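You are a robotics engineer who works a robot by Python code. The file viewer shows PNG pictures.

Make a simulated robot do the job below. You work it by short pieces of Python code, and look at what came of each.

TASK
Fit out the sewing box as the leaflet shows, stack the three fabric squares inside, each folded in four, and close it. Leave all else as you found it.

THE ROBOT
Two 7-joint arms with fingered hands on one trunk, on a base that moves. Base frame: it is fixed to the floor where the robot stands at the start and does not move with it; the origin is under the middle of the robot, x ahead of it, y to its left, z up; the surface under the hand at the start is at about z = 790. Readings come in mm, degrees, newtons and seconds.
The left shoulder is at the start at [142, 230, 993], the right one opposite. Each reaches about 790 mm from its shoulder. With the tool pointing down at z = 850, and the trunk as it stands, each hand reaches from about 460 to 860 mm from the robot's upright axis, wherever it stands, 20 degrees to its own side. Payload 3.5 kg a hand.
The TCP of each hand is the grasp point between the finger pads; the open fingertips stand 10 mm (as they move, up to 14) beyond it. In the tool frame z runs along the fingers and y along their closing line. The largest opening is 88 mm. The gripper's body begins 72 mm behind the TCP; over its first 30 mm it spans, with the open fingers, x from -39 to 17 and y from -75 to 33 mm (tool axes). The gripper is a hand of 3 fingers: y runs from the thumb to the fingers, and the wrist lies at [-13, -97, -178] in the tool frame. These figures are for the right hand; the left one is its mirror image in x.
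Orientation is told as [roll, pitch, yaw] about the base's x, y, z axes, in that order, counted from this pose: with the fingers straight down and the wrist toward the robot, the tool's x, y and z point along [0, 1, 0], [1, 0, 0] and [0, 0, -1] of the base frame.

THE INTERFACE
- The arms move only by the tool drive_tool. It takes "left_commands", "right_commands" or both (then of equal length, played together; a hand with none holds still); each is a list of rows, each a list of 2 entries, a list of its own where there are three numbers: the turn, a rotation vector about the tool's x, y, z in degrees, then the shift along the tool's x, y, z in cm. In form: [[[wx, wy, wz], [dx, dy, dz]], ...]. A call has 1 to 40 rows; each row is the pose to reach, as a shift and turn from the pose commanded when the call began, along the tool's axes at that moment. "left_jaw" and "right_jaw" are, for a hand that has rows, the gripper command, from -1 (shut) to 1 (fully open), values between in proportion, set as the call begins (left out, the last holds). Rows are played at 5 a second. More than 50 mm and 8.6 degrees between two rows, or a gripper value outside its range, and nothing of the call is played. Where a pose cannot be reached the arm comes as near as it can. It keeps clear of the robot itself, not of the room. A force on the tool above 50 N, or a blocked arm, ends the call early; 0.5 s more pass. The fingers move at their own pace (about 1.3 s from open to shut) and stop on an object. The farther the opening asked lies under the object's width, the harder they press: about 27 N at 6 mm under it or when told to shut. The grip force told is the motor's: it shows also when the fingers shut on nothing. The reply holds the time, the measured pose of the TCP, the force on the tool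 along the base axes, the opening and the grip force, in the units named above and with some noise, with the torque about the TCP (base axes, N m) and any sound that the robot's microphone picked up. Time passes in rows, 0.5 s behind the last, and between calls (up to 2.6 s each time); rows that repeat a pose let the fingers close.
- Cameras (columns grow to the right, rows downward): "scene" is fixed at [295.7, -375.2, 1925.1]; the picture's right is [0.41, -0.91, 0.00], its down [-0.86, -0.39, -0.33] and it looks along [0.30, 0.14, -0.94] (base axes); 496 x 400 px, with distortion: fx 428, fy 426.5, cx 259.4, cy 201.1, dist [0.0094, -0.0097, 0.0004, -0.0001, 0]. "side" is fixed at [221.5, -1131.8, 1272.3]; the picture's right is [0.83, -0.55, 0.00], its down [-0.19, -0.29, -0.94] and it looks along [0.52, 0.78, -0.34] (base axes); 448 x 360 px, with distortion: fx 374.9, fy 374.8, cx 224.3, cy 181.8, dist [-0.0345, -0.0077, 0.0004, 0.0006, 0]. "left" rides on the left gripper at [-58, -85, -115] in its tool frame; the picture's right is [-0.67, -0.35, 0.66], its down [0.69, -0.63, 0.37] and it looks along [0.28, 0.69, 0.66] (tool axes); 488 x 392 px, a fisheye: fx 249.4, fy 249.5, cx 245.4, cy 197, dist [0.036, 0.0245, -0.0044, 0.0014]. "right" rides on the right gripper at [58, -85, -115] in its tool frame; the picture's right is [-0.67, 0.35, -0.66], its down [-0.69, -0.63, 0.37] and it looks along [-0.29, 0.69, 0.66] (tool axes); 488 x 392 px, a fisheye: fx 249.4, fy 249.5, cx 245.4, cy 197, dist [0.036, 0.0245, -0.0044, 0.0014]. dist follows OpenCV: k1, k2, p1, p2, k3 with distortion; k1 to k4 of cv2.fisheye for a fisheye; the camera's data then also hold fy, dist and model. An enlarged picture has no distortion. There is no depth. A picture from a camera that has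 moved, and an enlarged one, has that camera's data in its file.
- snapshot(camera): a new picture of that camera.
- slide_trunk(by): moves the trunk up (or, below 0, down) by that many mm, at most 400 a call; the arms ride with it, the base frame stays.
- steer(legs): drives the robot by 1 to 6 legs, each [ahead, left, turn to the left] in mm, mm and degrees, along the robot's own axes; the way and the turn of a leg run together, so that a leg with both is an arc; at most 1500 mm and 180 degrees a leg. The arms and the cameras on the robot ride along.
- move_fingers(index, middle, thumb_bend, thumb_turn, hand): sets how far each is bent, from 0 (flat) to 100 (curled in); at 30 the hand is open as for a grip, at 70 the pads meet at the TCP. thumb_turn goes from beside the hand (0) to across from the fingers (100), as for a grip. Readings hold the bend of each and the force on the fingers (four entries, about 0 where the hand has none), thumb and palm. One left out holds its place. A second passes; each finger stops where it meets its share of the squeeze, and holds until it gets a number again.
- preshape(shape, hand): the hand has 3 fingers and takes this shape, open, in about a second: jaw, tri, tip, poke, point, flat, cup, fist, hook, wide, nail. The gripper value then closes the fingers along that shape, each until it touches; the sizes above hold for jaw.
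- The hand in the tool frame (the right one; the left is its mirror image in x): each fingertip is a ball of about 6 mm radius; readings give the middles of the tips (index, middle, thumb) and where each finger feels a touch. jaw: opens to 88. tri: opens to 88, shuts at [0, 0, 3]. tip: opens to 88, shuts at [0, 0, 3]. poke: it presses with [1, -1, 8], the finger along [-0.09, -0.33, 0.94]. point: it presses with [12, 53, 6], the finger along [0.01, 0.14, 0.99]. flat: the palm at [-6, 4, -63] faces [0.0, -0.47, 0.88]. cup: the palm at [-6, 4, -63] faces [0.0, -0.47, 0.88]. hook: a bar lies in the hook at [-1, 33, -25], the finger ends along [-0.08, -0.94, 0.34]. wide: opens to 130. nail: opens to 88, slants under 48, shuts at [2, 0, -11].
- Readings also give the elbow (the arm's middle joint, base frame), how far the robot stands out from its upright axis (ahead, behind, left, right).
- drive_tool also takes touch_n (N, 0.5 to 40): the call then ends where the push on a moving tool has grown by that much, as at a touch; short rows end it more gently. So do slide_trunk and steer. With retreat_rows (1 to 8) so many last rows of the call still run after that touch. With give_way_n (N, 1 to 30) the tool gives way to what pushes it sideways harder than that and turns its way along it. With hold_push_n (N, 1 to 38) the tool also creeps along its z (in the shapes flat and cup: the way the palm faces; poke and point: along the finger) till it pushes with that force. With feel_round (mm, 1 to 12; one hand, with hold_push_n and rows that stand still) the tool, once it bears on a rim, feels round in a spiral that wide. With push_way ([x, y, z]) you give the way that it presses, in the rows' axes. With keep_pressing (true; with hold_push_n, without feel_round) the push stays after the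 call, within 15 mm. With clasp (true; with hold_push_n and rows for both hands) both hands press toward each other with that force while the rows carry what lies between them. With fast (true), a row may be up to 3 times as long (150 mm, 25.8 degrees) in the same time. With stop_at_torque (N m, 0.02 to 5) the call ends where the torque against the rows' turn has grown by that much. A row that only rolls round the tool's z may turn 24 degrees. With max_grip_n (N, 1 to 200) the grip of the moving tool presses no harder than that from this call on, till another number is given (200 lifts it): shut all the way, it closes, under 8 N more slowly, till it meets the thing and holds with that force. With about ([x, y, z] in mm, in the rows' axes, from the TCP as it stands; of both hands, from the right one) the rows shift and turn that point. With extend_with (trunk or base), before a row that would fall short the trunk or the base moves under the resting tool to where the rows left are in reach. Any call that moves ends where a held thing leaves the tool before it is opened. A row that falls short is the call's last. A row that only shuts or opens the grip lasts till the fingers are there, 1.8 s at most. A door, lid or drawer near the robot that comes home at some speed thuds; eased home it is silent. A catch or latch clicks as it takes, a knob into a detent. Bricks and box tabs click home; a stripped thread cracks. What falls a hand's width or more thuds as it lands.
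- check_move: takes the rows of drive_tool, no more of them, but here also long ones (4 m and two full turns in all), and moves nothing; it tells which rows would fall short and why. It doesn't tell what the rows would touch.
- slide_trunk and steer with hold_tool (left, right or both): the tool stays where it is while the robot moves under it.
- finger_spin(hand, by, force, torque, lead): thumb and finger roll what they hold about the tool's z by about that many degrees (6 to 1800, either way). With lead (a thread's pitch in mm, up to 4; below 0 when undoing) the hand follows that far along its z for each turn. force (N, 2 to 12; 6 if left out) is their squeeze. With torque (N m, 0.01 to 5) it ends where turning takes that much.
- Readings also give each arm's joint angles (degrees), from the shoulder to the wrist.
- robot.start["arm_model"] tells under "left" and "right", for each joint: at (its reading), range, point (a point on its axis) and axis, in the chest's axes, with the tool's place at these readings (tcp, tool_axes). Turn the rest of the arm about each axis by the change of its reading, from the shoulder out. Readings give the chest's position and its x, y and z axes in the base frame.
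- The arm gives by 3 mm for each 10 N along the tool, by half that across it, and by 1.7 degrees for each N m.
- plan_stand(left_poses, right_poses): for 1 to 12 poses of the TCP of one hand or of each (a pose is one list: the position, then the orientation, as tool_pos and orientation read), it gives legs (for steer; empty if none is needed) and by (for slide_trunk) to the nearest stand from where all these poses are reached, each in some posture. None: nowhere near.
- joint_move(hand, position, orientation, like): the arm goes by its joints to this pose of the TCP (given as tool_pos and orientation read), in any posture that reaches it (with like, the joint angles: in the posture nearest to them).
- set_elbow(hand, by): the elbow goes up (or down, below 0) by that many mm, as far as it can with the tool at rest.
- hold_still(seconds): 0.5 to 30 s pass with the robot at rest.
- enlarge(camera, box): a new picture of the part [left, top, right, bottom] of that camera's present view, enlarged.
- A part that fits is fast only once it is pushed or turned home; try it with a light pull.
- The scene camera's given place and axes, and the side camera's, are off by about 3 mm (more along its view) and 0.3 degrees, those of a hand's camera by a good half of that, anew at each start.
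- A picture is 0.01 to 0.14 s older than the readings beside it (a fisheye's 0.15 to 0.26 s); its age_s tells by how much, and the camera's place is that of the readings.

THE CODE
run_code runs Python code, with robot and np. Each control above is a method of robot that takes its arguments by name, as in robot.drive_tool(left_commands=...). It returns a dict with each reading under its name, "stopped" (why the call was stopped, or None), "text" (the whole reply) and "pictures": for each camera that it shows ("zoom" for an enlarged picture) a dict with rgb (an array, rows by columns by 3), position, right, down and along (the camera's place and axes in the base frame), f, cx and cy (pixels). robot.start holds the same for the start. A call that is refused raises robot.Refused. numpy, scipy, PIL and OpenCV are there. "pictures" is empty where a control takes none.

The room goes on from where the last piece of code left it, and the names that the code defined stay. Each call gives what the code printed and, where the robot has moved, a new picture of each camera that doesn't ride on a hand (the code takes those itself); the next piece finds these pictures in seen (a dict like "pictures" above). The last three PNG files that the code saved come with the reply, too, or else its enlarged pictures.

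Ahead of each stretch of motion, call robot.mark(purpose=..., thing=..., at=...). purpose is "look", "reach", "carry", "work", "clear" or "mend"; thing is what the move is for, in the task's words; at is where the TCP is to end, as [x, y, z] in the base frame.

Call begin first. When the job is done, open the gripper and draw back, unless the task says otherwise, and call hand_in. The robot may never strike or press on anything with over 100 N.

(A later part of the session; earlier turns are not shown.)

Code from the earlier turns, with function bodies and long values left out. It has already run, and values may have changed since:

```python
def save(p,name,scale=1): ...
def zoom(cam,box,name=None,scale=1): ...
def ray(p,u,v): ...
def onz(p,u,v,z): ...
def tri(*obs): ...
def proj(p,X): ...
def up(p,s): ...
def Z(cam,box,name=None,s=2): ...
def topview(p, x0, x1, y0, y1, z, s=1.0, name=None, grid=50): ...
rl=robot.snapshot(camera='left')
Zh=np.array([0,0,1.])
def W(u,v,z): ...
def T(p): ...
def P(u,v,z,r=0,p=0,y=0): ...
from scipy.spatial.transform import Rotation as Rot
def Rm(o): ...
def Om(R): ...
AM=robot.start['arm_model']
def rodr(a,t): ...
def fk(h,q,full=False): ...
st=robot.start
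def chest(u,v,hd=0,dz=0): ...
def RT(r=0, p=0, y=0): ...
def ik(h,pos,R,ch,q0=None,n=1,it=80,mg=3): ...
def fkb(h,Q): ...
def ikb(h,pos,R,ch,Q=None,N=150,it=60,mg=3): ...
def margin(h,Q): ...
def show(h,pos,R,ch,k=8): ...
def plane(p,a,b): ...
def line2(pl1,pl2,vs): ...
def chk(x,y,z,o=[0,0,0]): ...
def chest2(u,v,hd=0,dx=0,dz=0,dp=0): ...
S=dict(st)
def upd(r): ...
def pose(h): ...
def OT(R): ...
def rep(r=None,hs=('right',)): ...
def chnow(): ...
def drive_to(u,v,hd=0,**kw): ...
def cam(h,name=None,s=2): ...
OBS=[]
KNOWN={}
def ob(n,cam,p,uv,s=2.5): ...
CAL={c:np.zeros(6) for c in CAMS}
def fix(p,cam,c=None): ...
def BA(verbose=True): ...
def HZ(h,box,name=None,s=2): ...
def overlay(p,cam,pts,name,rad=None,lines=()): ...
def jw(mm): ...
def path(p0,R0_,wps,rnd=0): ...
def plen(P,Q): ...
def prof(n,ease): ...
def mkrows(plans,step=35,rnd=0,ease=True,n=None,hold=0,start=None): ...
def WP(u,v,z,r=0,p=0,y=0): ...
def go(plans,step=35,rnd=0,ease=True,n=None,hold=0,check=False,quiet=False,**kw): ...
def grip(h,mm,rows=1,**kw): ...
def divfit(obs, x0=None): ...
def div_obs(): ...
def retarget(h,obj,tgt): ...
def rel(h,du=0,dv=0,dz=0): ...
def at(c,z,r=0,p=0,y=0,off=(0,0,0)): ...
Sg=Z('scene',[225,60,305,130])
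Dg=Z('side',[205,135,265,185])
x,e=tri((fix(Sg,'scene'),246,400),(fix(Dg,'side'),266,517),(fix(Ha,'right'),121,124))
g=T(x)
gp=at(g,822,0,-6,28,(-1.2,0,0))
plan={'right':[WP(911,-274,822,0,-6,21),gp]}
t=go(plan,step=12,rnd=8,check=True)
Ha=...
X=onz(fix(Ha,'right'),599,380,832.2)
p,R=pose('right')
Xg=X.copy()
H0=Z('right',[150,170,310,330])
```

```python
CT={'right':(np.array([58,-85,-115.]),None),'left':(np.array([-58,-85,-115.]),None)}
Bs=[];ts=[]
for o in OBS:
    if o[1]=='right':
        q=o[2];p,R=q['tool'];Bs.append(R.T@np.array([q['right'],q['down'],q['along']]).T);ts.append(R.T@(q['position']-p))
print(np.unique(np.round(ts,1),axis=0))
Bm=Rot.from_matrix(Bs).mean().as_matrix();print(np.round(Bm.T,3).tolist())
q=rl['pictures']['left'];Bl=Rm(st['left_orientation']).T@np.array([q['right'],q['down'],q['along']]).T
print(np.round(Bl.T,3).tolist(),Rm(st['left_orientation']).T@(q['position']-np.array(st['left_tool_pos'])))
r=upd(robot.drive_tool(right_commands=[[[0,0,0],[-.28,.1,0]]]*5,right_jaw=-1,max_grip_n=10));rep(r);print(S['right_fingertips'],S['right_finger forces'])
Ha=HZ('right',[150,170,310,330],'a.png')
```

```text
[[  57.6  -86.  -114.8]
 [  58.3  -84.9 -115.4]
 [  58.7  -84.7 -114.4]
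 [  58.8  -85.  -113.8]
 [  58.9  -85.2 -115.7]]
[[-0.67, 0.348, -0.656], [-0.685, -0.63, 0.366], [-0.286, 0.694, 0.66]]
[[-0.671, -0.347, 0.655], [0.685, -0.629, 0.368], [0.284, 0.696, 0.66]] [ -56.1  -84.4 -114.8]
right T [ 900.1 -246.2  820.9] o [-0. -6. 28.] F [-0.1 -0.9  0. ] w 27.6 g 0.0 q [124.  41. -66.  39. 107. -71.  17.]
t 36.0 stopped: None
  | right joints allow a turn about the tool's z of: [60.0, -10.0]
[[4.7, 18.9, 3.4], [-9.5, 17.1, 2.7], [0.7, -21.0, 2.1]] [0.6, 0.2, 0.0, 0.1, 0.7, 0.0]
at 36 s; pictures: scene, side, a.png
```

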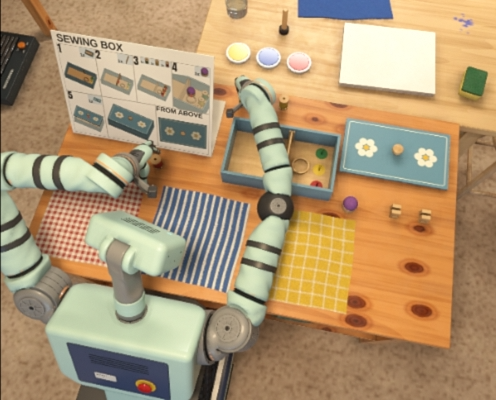

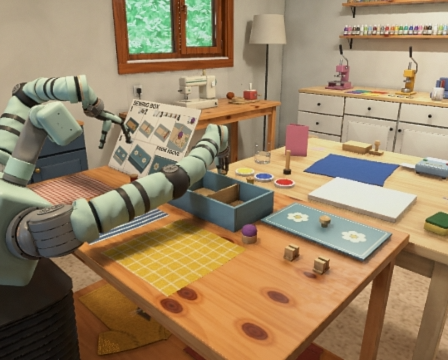

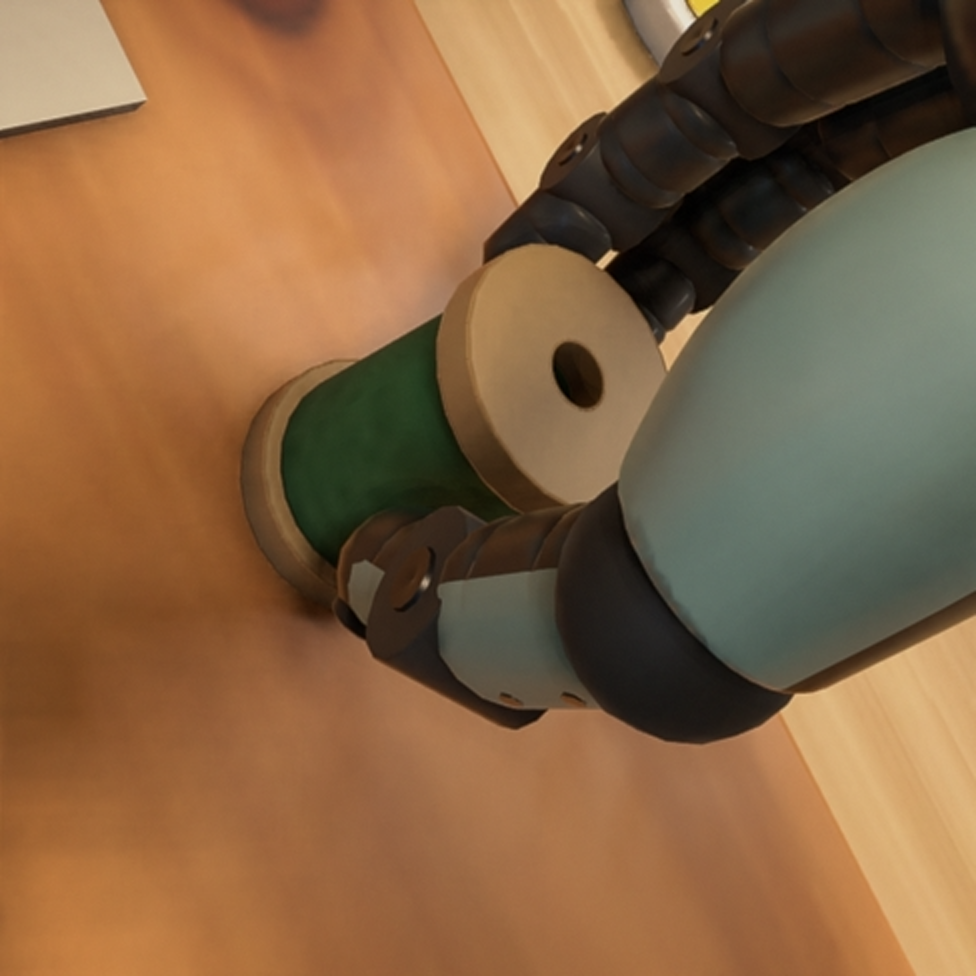

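```python
r=grip('right',0)
Ha=HZ('right',[150,170,310,330],'a.png')
```

```text
right T [ 900.1 -246.2  820.7] o [-0. -6. 28.] F [0.  0.1 0.7] w 24.6 g 9.1 q [124.  41. -66.  39. 107. -71.  17.]
t 36.7 stopped: None
  | right joints allow a turn about the tool's z of: [60.0, -10.0]
[[5.2, 16.3, 3.3], [-9.0, 15.1, 2.1], [0.2, -18.8, 2.9]] [4.8, 1.7, 0.0, 0.0, 6.7, 0.0]
at 37 s; pictures: scene, side, a.png
```

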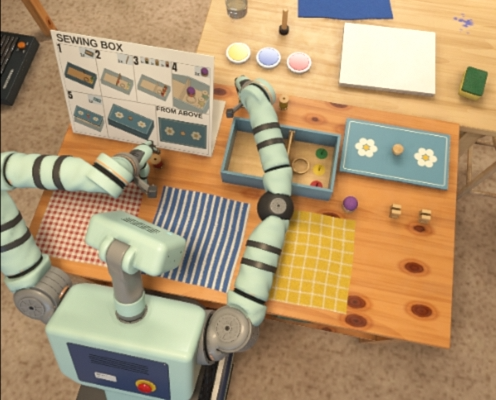

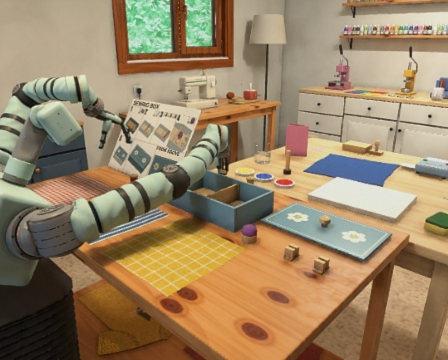

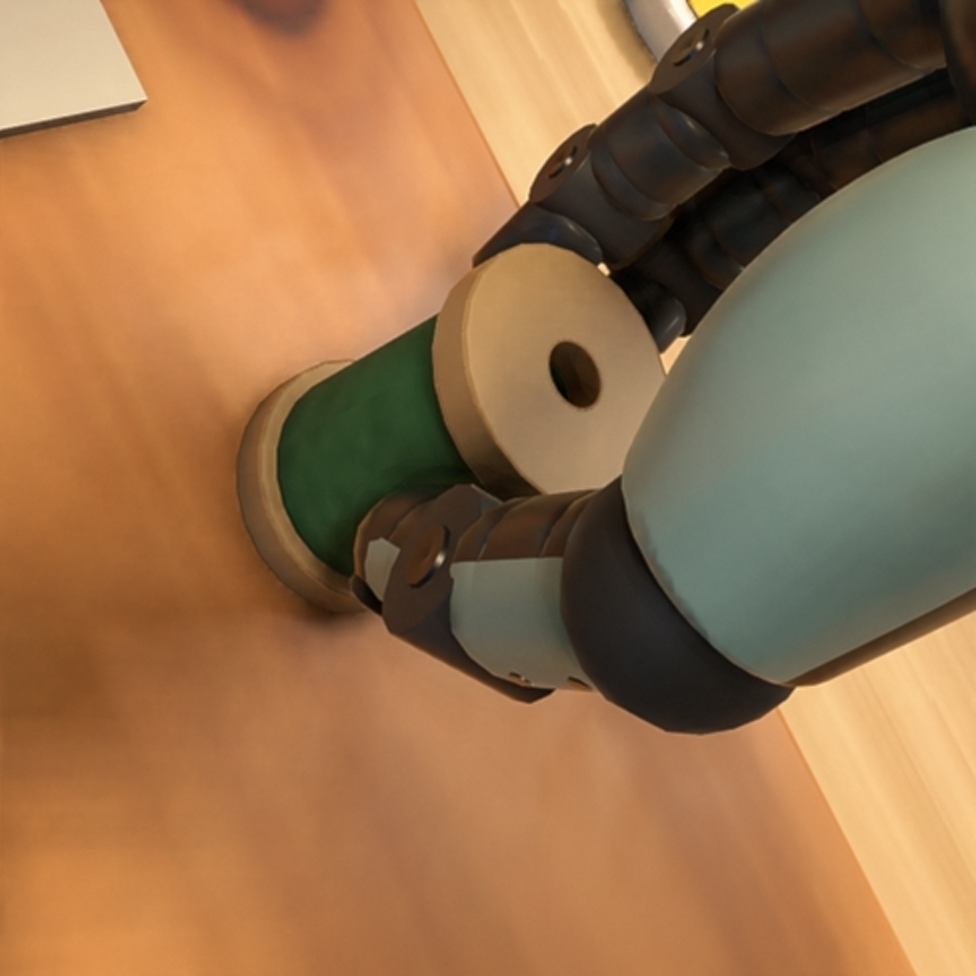

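```python
CPOS={'right':np.array([58,-85,-115.]),'left':np.array([-58,-85,-115.])};CB={'right':Bm,'left':Bl}
def toolcam(p,h='right'):
    """the picture's camera in the tool frame"""
    q=dict(p);c=CAL[h];q['position']=CPOS[h]+c[:3];q['right'],q['down'],q['along']=(Rot.from_rotvec(np.radians(c[3:])).as_matrix()@CB[h]).T;return q
def onx(p,u,v,x):
    o,d=ray(p,u,v);return o+d*(x-o[0])/d[0]
tc=toolcam(Ha)
for x in [12,15,18]: print(x,'PIP',onx(tc,693,43,x),'DIP',onx(tc,563,162,x),'thumb IP',onx(tc,427,555,x-5))
Z('side',[200,135,250,180],'a.png');Z('scene',[220,60,280,125],'b.png');Hg=Ha
```

```text
12 PIP [ 12.   33.1 -27.2] DIP [ 12.   21.4 -11.2] thumb IP [  7.  -29.2 -15.9]
15 PIP [ 15.   25.  -33.3] DIP [ 15.   14.  -18.5] thumb IP [ 10.  -32.5 -22.1]
18 PIP [ 18.   16.8 -39.4] DIP [ 18.    6.7 -25.7] thumb IP [ 13.  -35.9 -28.3]
at 37 s; pictures: a.png, b.png
```

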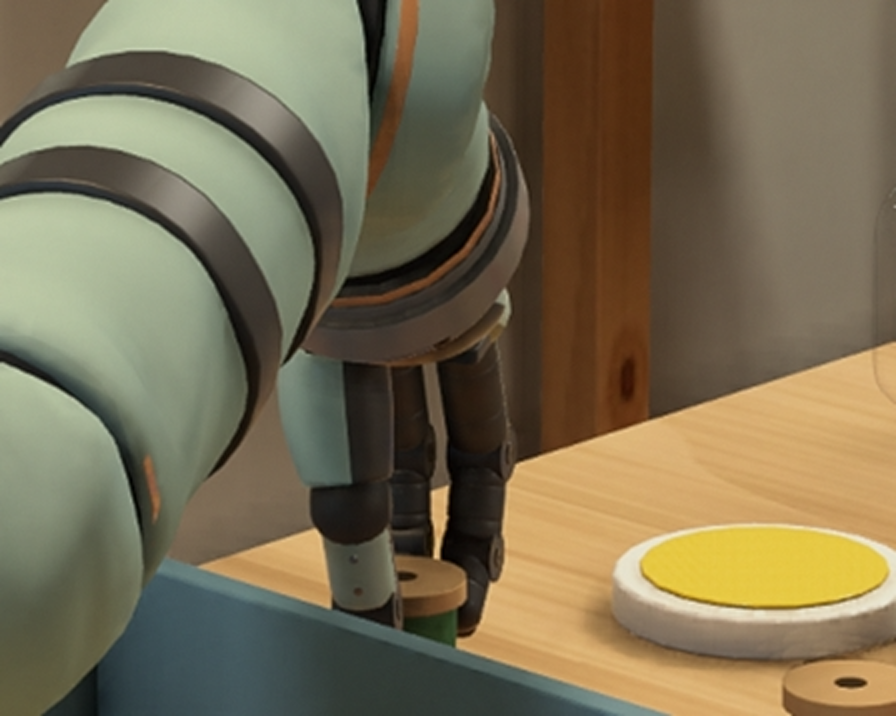

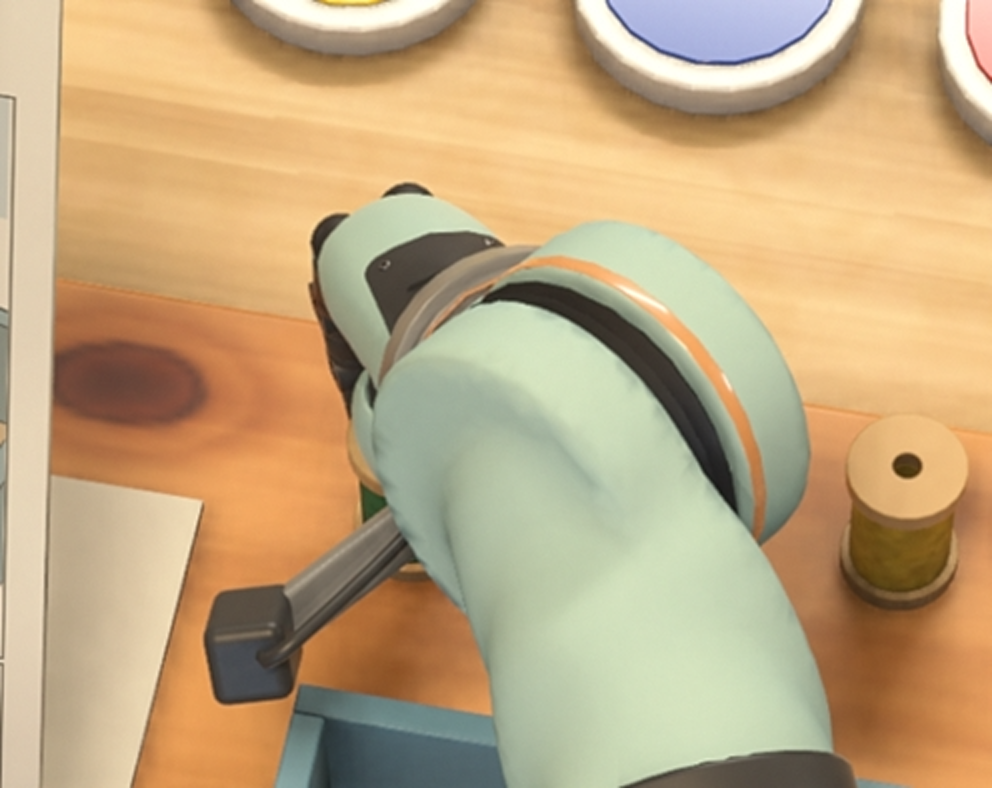

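```python
pl=cam('left','a.png')
def fproj(p,X):
    d=np.array(X,float)-p['position'];c=np.array([d@p['right'],d@p['down'],d@p['along']])
    r=np.hypot(c[0],c[1]);th=np.arctan2(r,c[2]);k=p['dist'];td=th*(1+k[0]*th**2+k[1]*th**4+k[2]*th**6+k[3]*th**8)
    return np.array([p['cx']+p['f']*td*c[0]/r,p['cy']+p['fy']*td*c[1]/r])
c=fproj(pl,pose('right')[0]+Zh*25);print(c)
Lz=HZ('left',[int(c[0]-35),int(c[1]-35),int(c[0]+35),int(c[1]+35)],'b.png')
```

```text
[285.   66.9]
at 37 s; pictures: a.png, b.png
```

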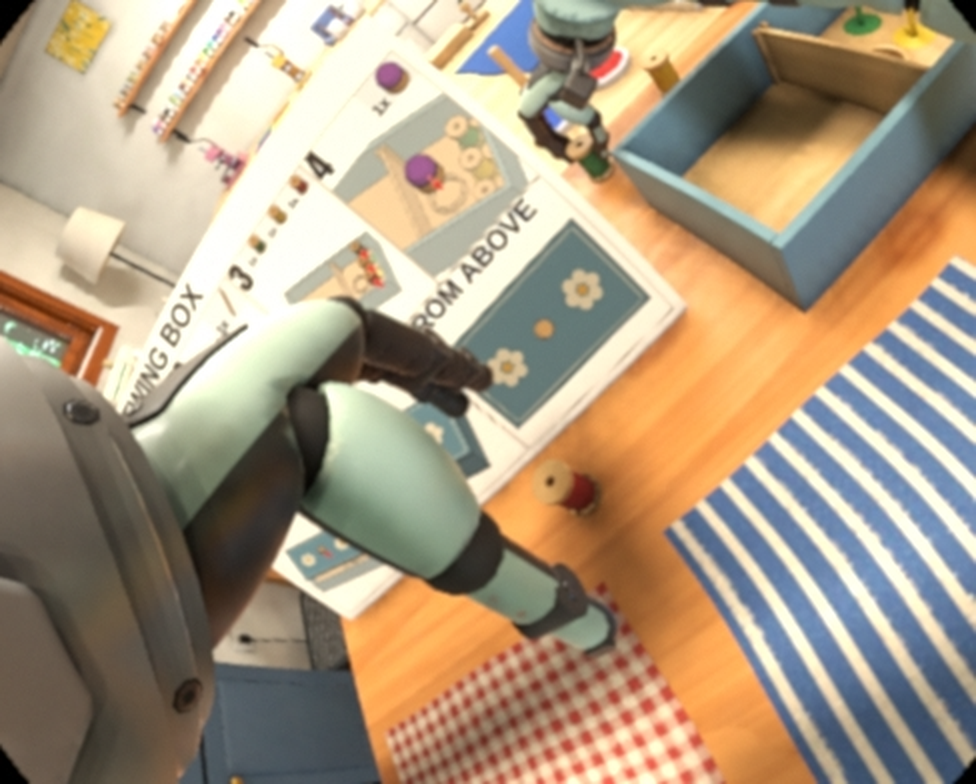

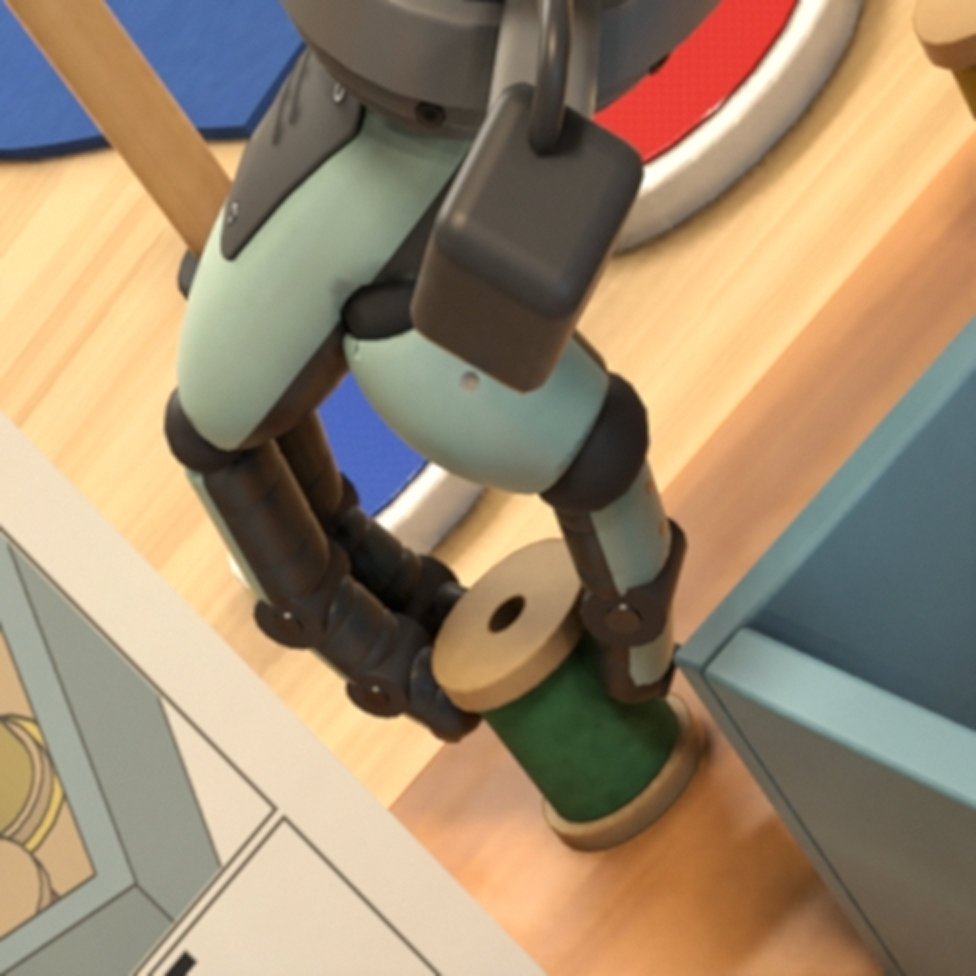

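```python
ob('FLt','left',Lz,(674,657),3)
KNOWN['g2']=W(900.8,-247,832.2);ob('g2','left',Lz,(506,614),3)
BA(False);print(CAL['left'])
p,R=pose('right')
for n,a,b in [('PIP',(693,43),(285,622)),('DIP',(563,162),(374,694)),('thumbIP',(427,555),(622,617))]:
    x,e=tri((fix(Hg,'right'),*a),(fix(Lz,'left'),*b));print(n,R.T@(x-p),e)
for y in [-90,-75,90]:
    go({'right':[WP(895,-252,848,0,-6,26),WP(850,-300,908,0,-6,8),WP(772,-505,912,0,-6,y),WP(772,-505,828,0,-6,y)]},rnd=15,check=True)
```

```text
[-0.4  0.4 -1.  -0.1 -0.   0. ]
PIP [ 11.4  33.3 -28.4] [0.20440550062808446, 0.20440550062801444]
DIP [ 9.  27.5 -6.9] [0.2074704720418153, 0.20747047204199168]
thumbIP [  5.3 -27.2 -14.5] [0.6882317730874143, 0.6882317730874239]
23 rows: every row is in reach
right fingertips at the last pose, as now bent (base frame): [[876.0, -330.0, 828.0], [863.0, -334.0, 828.0], [863.0, -298.0, 825.0]]
21 rows: every row is in reach
right fingertips at the last pose, as now bent (base frame): [[880.0, -328.0, 828.0], [867.0, -334.0, 828.0], [859.0, -299.0, 825.0]]
20 rows: right hand would fall short: row 14, 15, 16, 17, 18, 19, 20 (row 14: the arm is stretched; short by 8.0 mm and 3.0 degrees; no clear posture reaches the last pose from here; it does with the base 100.0 mm ahead and 0.0 to the left; it does with the tool turned by [7.0, -29.0, -3.0] degrees about the base axes; with extend_with the robot looks for a place from which the rows are in reach)
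right fingertips at the last pose, as now bent (base frame): [[859.0, -301.0, 827.0], [873.0, -298.0, 828.0], [872.0, -334.0, 825.0]]
at 37 s; pictures: scene, side
```

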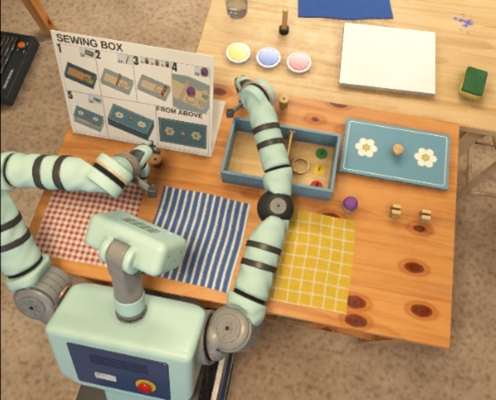

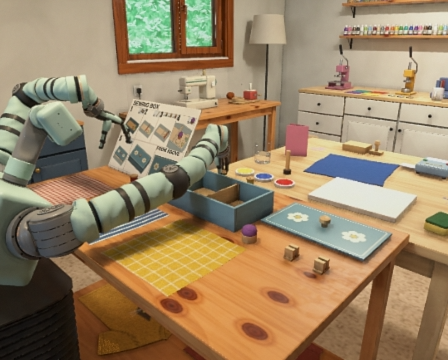

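```python
Dw=Z('side',[200,135,250,180]);p,R=pose('right');ax=np.array([0,.6,.8])
ax=np.array(AM['right']['tool_axes'])@np.array(AM['right']['axis'][6]);print(ax.round(3).tolist())
w=np.array([-12.7,-96.8,-177.9]);ax=ax/np.linalg.norm(ax);ax*=np.sign(ax[2])
e1=np.array([1,0,0.]);e2=np.cross(ax,e1)
def ring(d,r): return [w+ax*d+r*(np.cos(a)*e1+np.sin(a)*e2) for a in np.linspace(0,2*np.pi,40)]
overlay(Dw,'side',[],'a.png',lines=[[p+R@x for x in ring(d,r)] for d,r in [(92,40)]])
Lw=HZ('left',[240,0,330,90]);overlay(Lw,'left',[],'b.png',lines=[[p+R@x for x in ring(d,r)] for d,r in [(92,40)]])
```

```text
[0.0, 0.602, 0.799]
at 37 s; pictures: a.png, b.png
```

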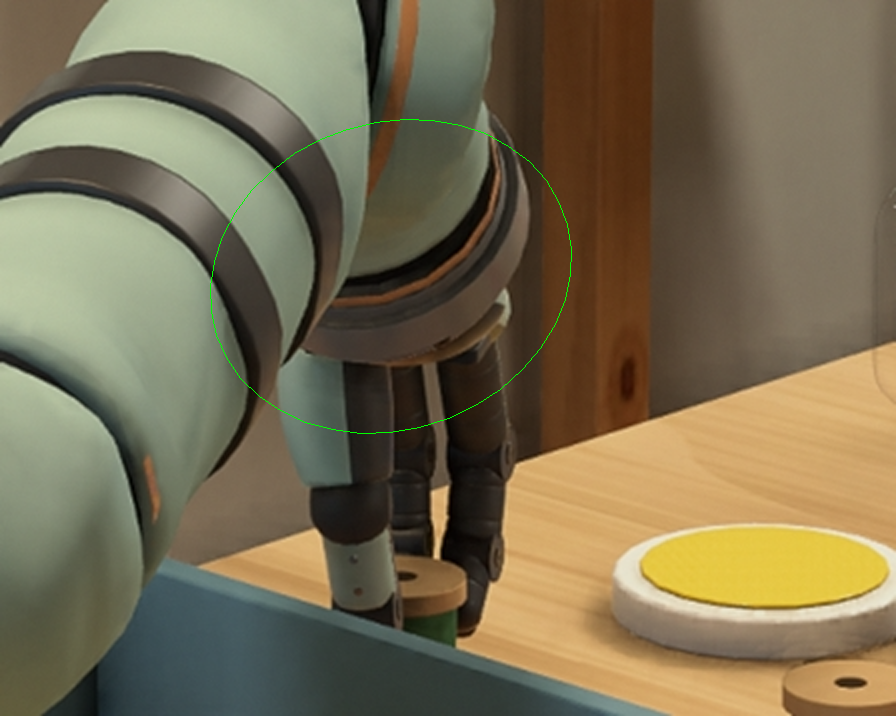

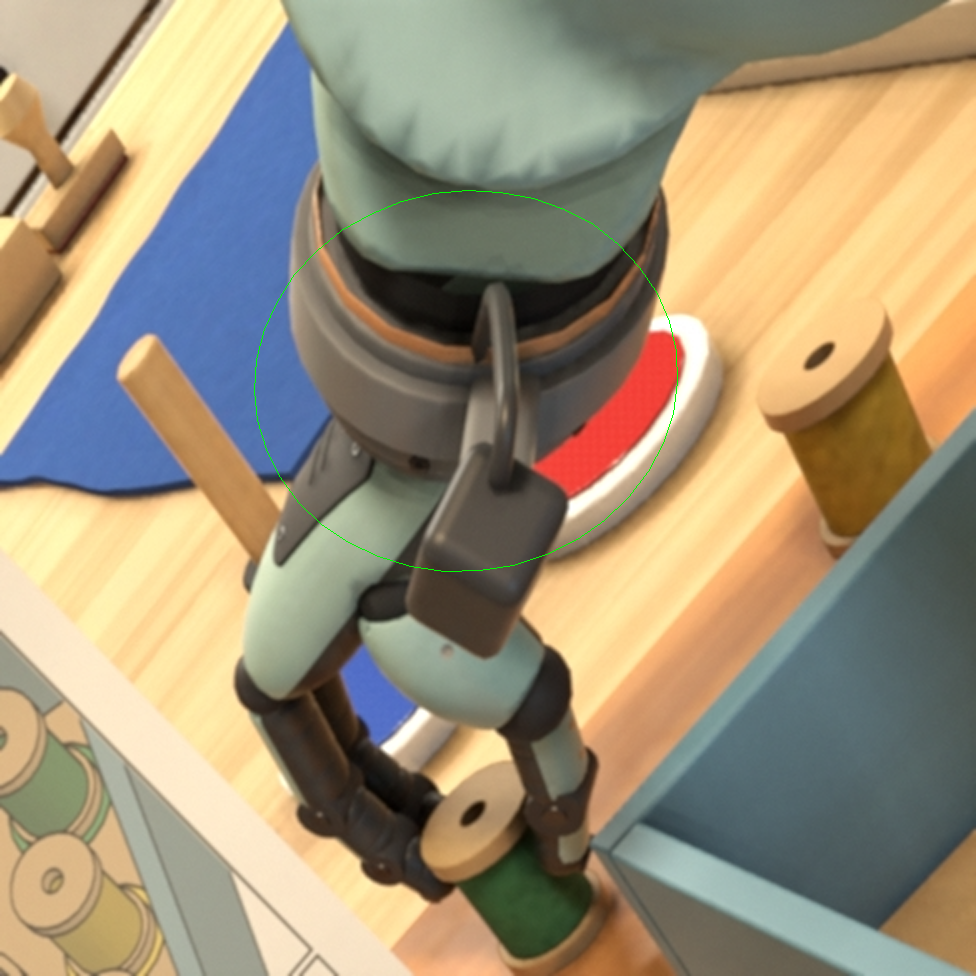

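```python
CMD={h:pose(h) for h in ['left','right']}
def sync(h,gain=1.0):
    p,R=pose(h);pc,Rc=CMD[h];w=Rot.from_matrix(R@Rc.T).as_rotvec()
    if np.linalg.norm(p-pc)>5 or np.degrees(np.linalg.norm(w))>2: gain=1.0
    CMD[h]=(pc+gain*(p-pc),Rot.from_rotvec(w*gain).as_matrix()@Rc)
def go(plans,step=35,rnd=0,ease=True,n=None,hold=0,check=False,quiet=False,**kw):
    c=mkrows(plans,step,rnd,ease,n,hold,start=CMD)
    if check:
        t=robot.check_move(**c)['text'];print(len(list(c.values())[0]),'rows:',t.split('\n')[0] if t.startswith('every') else t);return t
    r=upd(robot.drive_tool(**c,**kw));S['pics']=r['pictures']
    for h,w in plans.items():
        CMD[h]=(np.array(w[-1][0],float),w[-1][1])
        sync(h,1.0 if (r['stopped'] or 'hold_push_n' in kw or 'give_way_n' in kw) else .25)
    if not quiet: rep(r,tuple(plans))
    return r
def rel(h,du=0,dv=0,dz=0):
    p,R=CMD[h];return (p+W(du,dv,dz),R)
Xg=onz(fix(Hg,'right'),575,374,832.2);g=T(Xg);print(g)
r=grip('right',36)
gp=at(g,817.5,0,-22,28,(-1.2,0,0))
r=go({'right':[gp]},n=4)
Ha=HZ('right',[150,170,310,330],'a.png')
X=onz(fix(Ha,'right'),599,380,832.2)
```

```text
[ 901.2 -248.4  832.2]
right T [ 900.1 -246.2  820.9] o [-0. -6. 28.] F [ 0.2 -0.   0.5] w 35.8 g 0.1 q [124.  41. -66.  39. 107. -71.  17.]
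t 38.1 stopped: None
  | right joints allow a turn about the tool's z of: [60.0, -10.0]
[[5.1, 23.2, 2.9], [-9.3, 23.6, 4.0], [0.2, -24.1, 1.8]] [0.1, 0.0, 0.0, 0.1, 0.0, 0.1]
right T [ 900.7 -248.2  819.5] o [ -0.2 -21.7  28.2] F [-0.4 -0.4 -0.5] w 36.0 g 0.1 q [116.  53. -66.  63.  91. -48.  25.]
t 40.0 stopped: None
  | right joints allow a turn about the tool's z of: [90.0, -40.0]
at 40 s; pictures: scene, side, a.png
```

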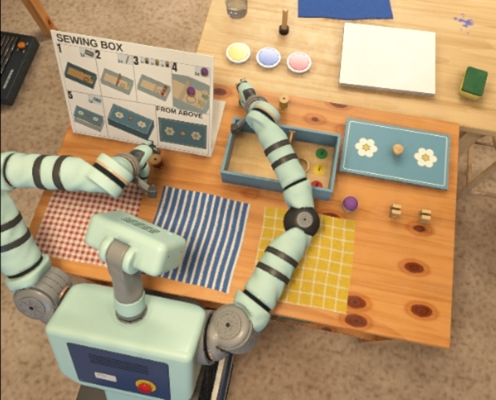

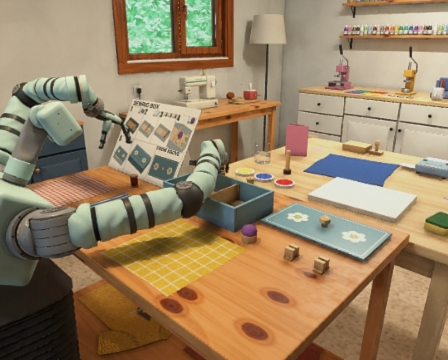

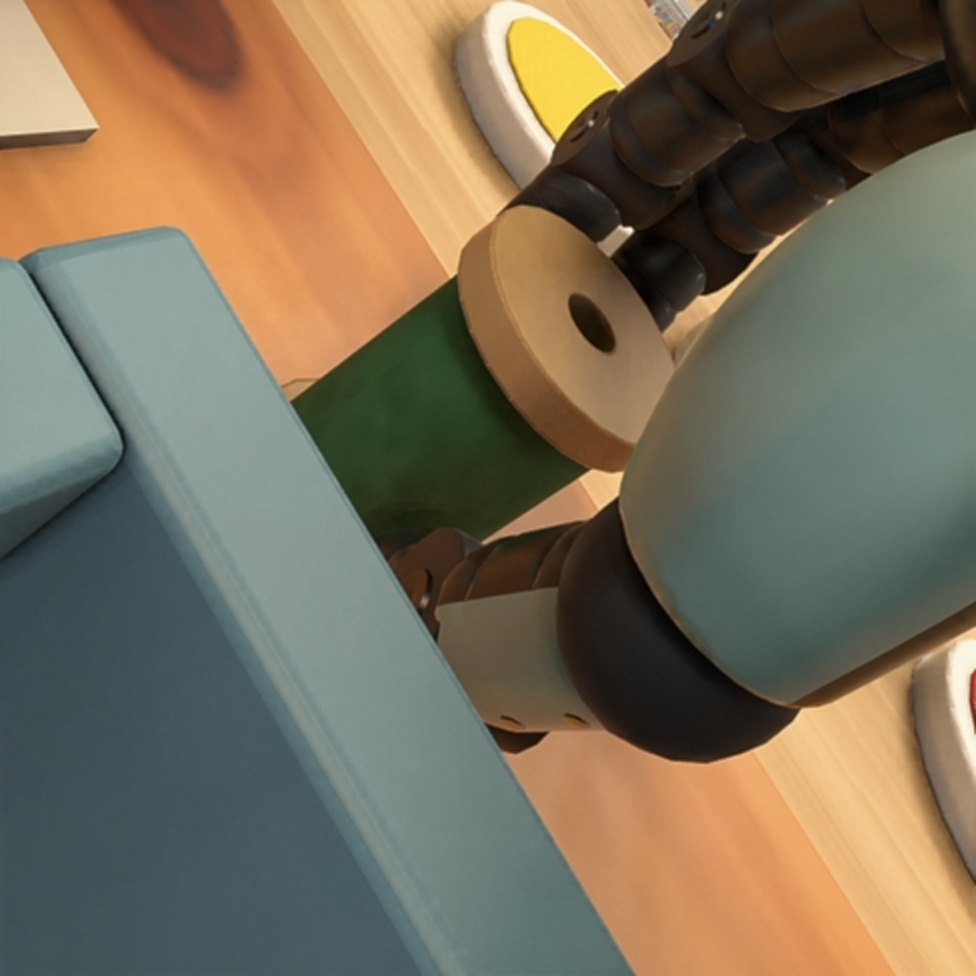

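```python
X=onz(fix(Ha,'right'),592,323,832.2);print(T(X))
r=grip('right',0,max_grip_n=10)
if S['right_finger_force']<5: r=grip('right',0)
Hg=HZ('right',[150,170,310,330],'a.png');Lz=HZ('left',[250,32,320,102],'b.png')
```

```text
[ 899.8 -246.4  832.2]
right T [ 900.8 -248.2  819.5] o [ -0.1 -21.7  28.2] F [ 0.2 -0.   0.7] w 25.7 g 0.1 q [116.  53. -66.  63.  91. -48.  25.]
t 41.1 stopped: None
  | right joints allow a turn about the tool's z of: [90.0, -40.0]
[[5.0, 19.1, 2.8], [-10.4, 12.1, 3.0], [-0.1, -23.2, 2.2]] [0.0, 0.3, 0.1, 0.0, 0.2, 0.1]
right T [ 900.7 -248.1  819.4] o [ -0.1 -21.7  28.2] F [ 0.8  0.1 -0.4] w 22.6 g 5.0 q [116.  53. -66.  63.  91. -48.  25.]
t 41.7 stopped: None
  | right joints allow a turn about the tool's z of: [90.0, -40.0]
[[5.3, 18.4, 3.3], [-9.9, 9.1, 2.9], [0.5, -20.6, 2.4]] [2.2, 0.5, 0.0, 0.0, 2.7, 0.0]
at 42 s; pictures: scene, side, a.png, b.png
```

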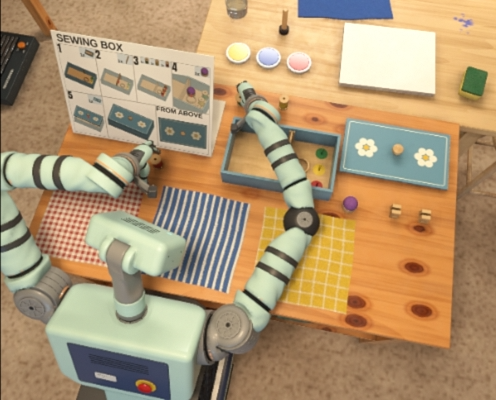

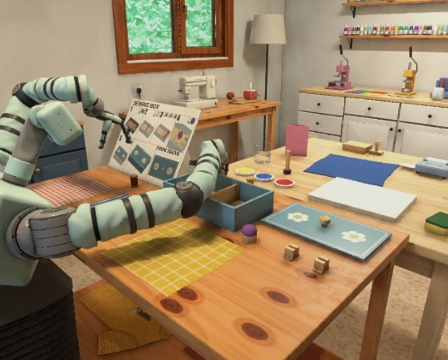

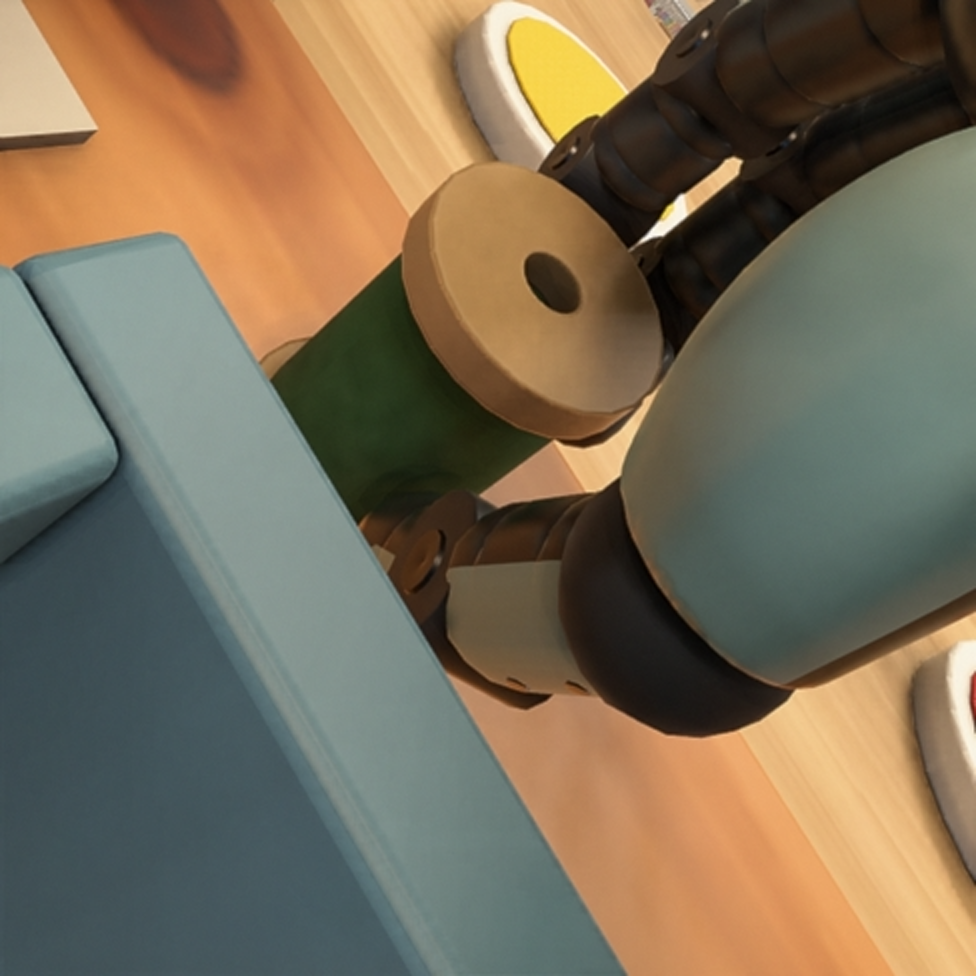

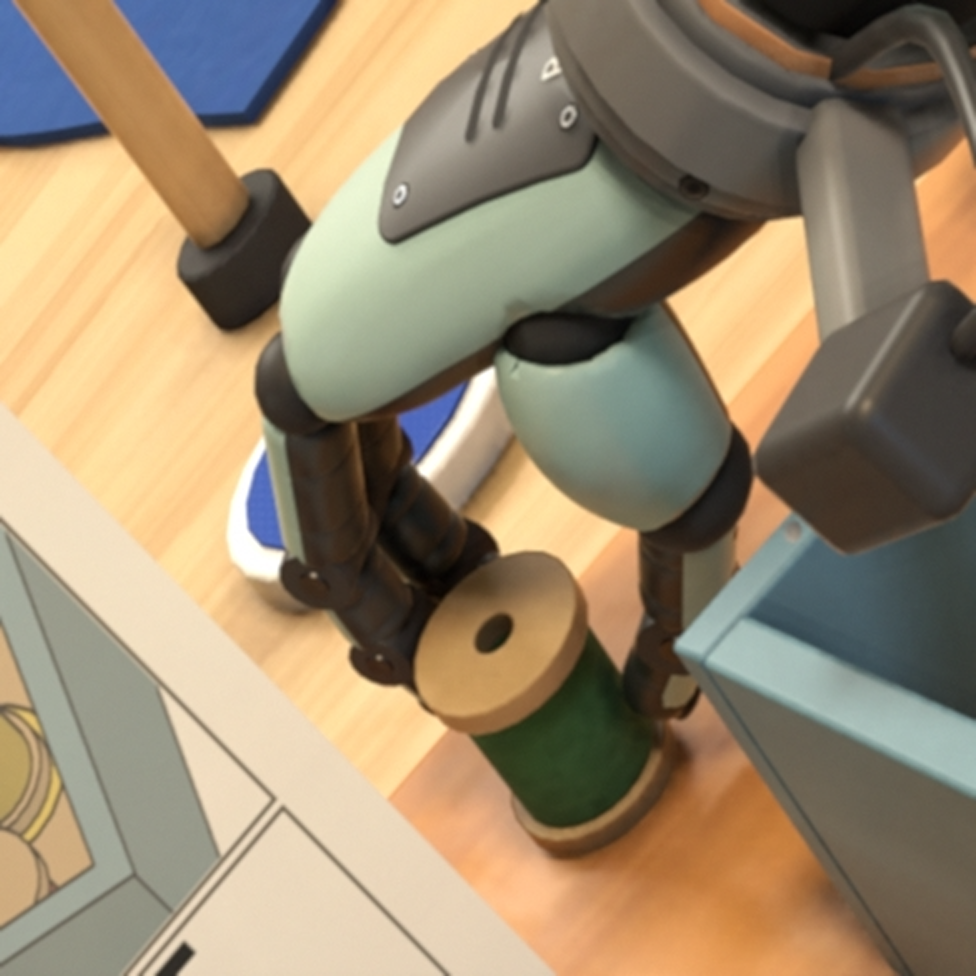

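```python
r=grip('right',42)
Hg=HZ('right',[150,170,310,330],'a.png');Lz=HZ('left',[250,32,320,102],'b.png')
```

```text
right T [ 900.7 -248.1  819.6] o [ -0.1 -21.7  28.2] F [-0.1 -0.1  0.6] w 41.3 g 0.1 q [116.  53. -66.  63.  91. -48.  25.]
t 43.1 stopped: None
  | right joints allow a turn about the tool's z of: [90.0, -40.0]
[[5.3, 25.7, 2.2], [-10.0, 27.1, 2.5], [-0.2, -27.9, 2.2]] [0.1, 0.0, 0.0, 0.0, 0.1, 0.0]
at 43 s; pictures: scene, side, a.png, b.png
```

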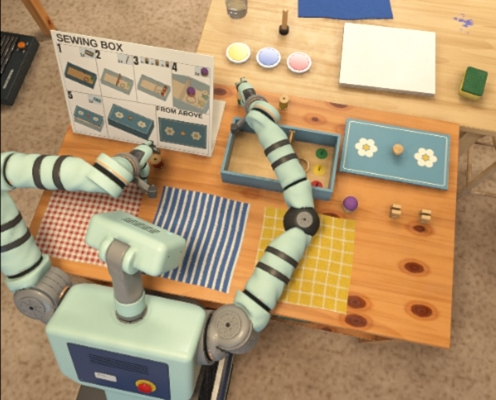

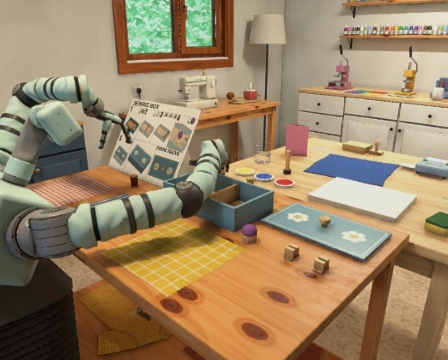

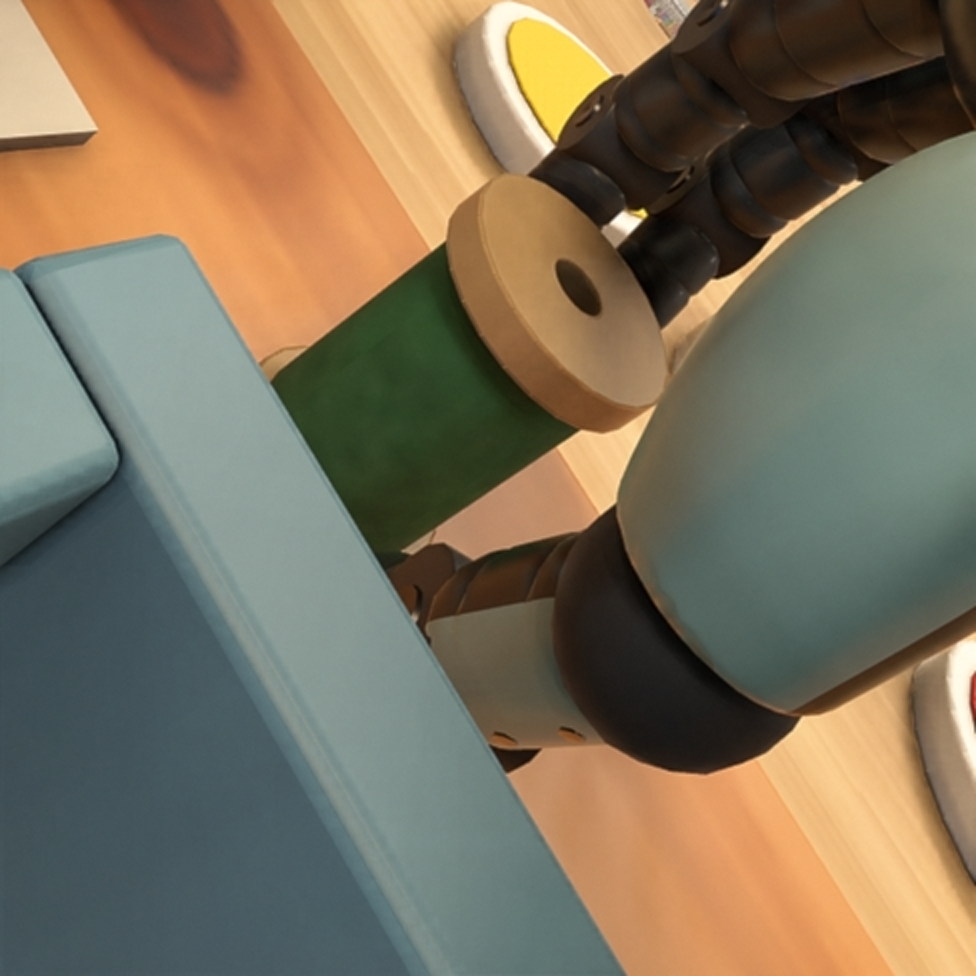

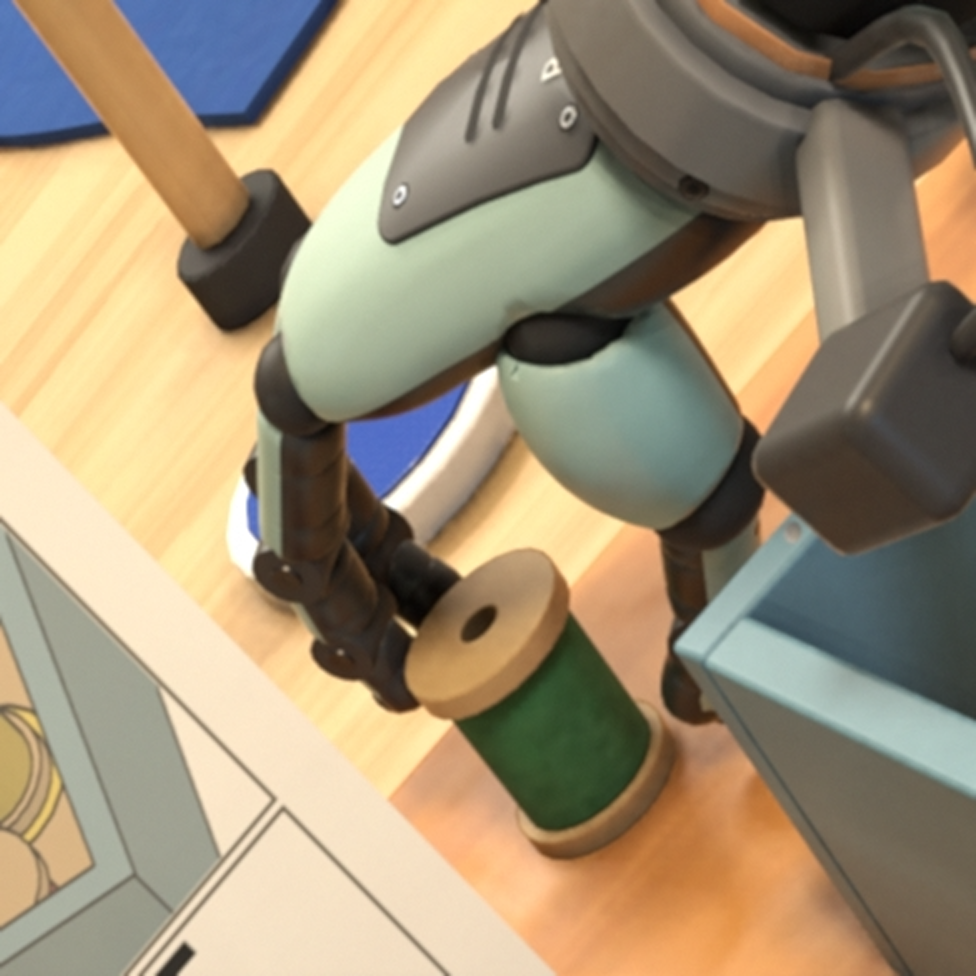

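```python
sync('right',.6);p,R=CMD['right']
def intool(p_,uv,z,h='right',pr=None):
    p,R=pr or CMD[h];o,d=ray(toolcam(p_,h),*uv);o=p+R@o;d=R@d;return o+d*(z-o[2])/d[2]
def loc(X,h='right',dz=-3):
    p,R=CMD[h];Y=np.array(X,float);Y[2]=p[2]+dz;return R.T@(Y-p)
X1=intool(Hg,(578,287),832.2);X2,e=tri((fix(Hg,'right'),578,287),(fix(Lz,'left'),478,623));X3=onz(fix(Lz,'left'),478,623,832.2)
for X in (X1,X2,X3):print(T(X),loc(X))
print(e)
# first, well centred grip
pr=(W(900.1,-246.2,820.8),RT(0,-6,28));X=intool(Hg,(575,374),832.2,pr=pr);Y=X.copy();Y[2]=817.8;print('ref',pr[1].T@(Y-pr[0]))
Sg=Z('scene',[225,70,275,120],'a.png')
```

```text
[ 905.3 -242.8  832.2] [2.4 4.9 5.2]
[ 903.6 -242.   831.7] [3.8 3.8 4.7]
[ 903.1 -242.   832.2] [4.1 3.4 4.6]
[0.1763509362607025, 0.1763509362606763]
ref [-1.2 -1.   2.9]
at 43 s; pictures: a.png
```

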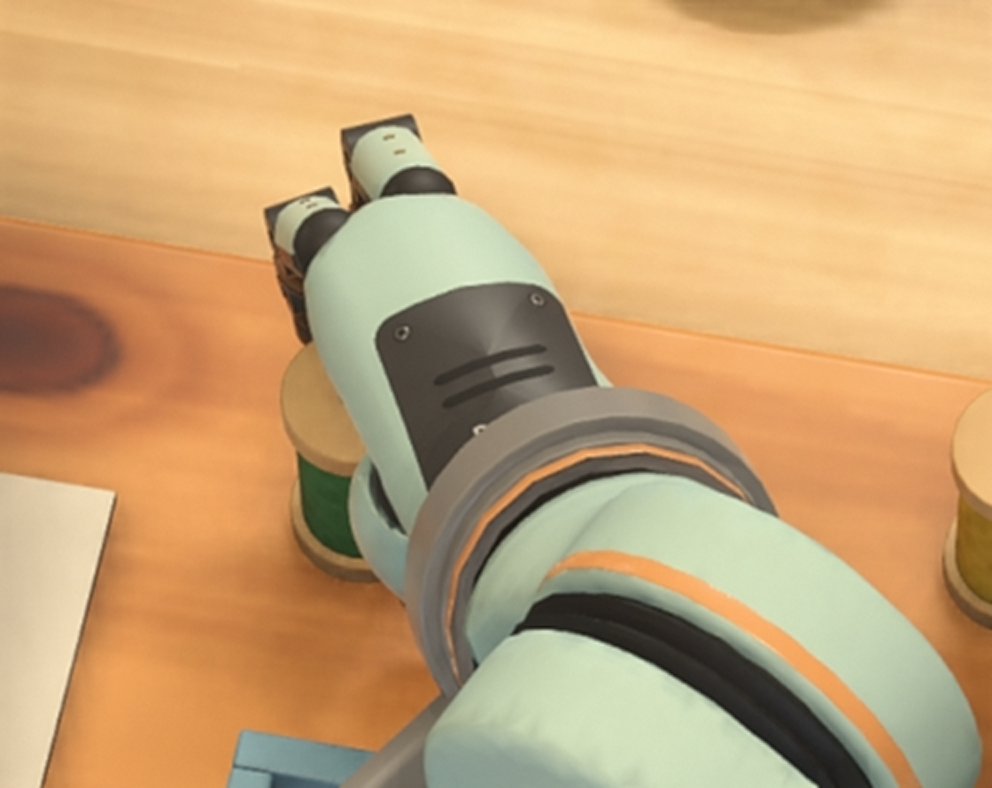

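```python
g=np.array([903.8,-242.2]);gp=at(g,817.5,0,-21,28,(-1.6,0,0))
r=go({'right':[gp]},n=2,ease=False)
Hg=HZ('right',[150,170,310,330],'a.png');Lz=HZ('left',[250,32,320,102],'b.png');print(T(CMD['right'][0]),T(Hg['position']-CMD['right'][1]@CPOS['right']))
```

```text
right T [ 902.7 -240.2  816.3] o [ -0.  -21.1  28.2] F [0.5 0.3 1. ] w 42.5 g 0.0 q [117.  51. -66.  61.  92. -49.  24.]
t 43.9 stopped: None
  | right joints allow a turn about the tool's z of: [90.0, -30.0]
[ 903.  -240.6  817.2] [ 903.1 -239.8  814.5]
at 44 s; pictures: scene, side, a.png, b.png
```

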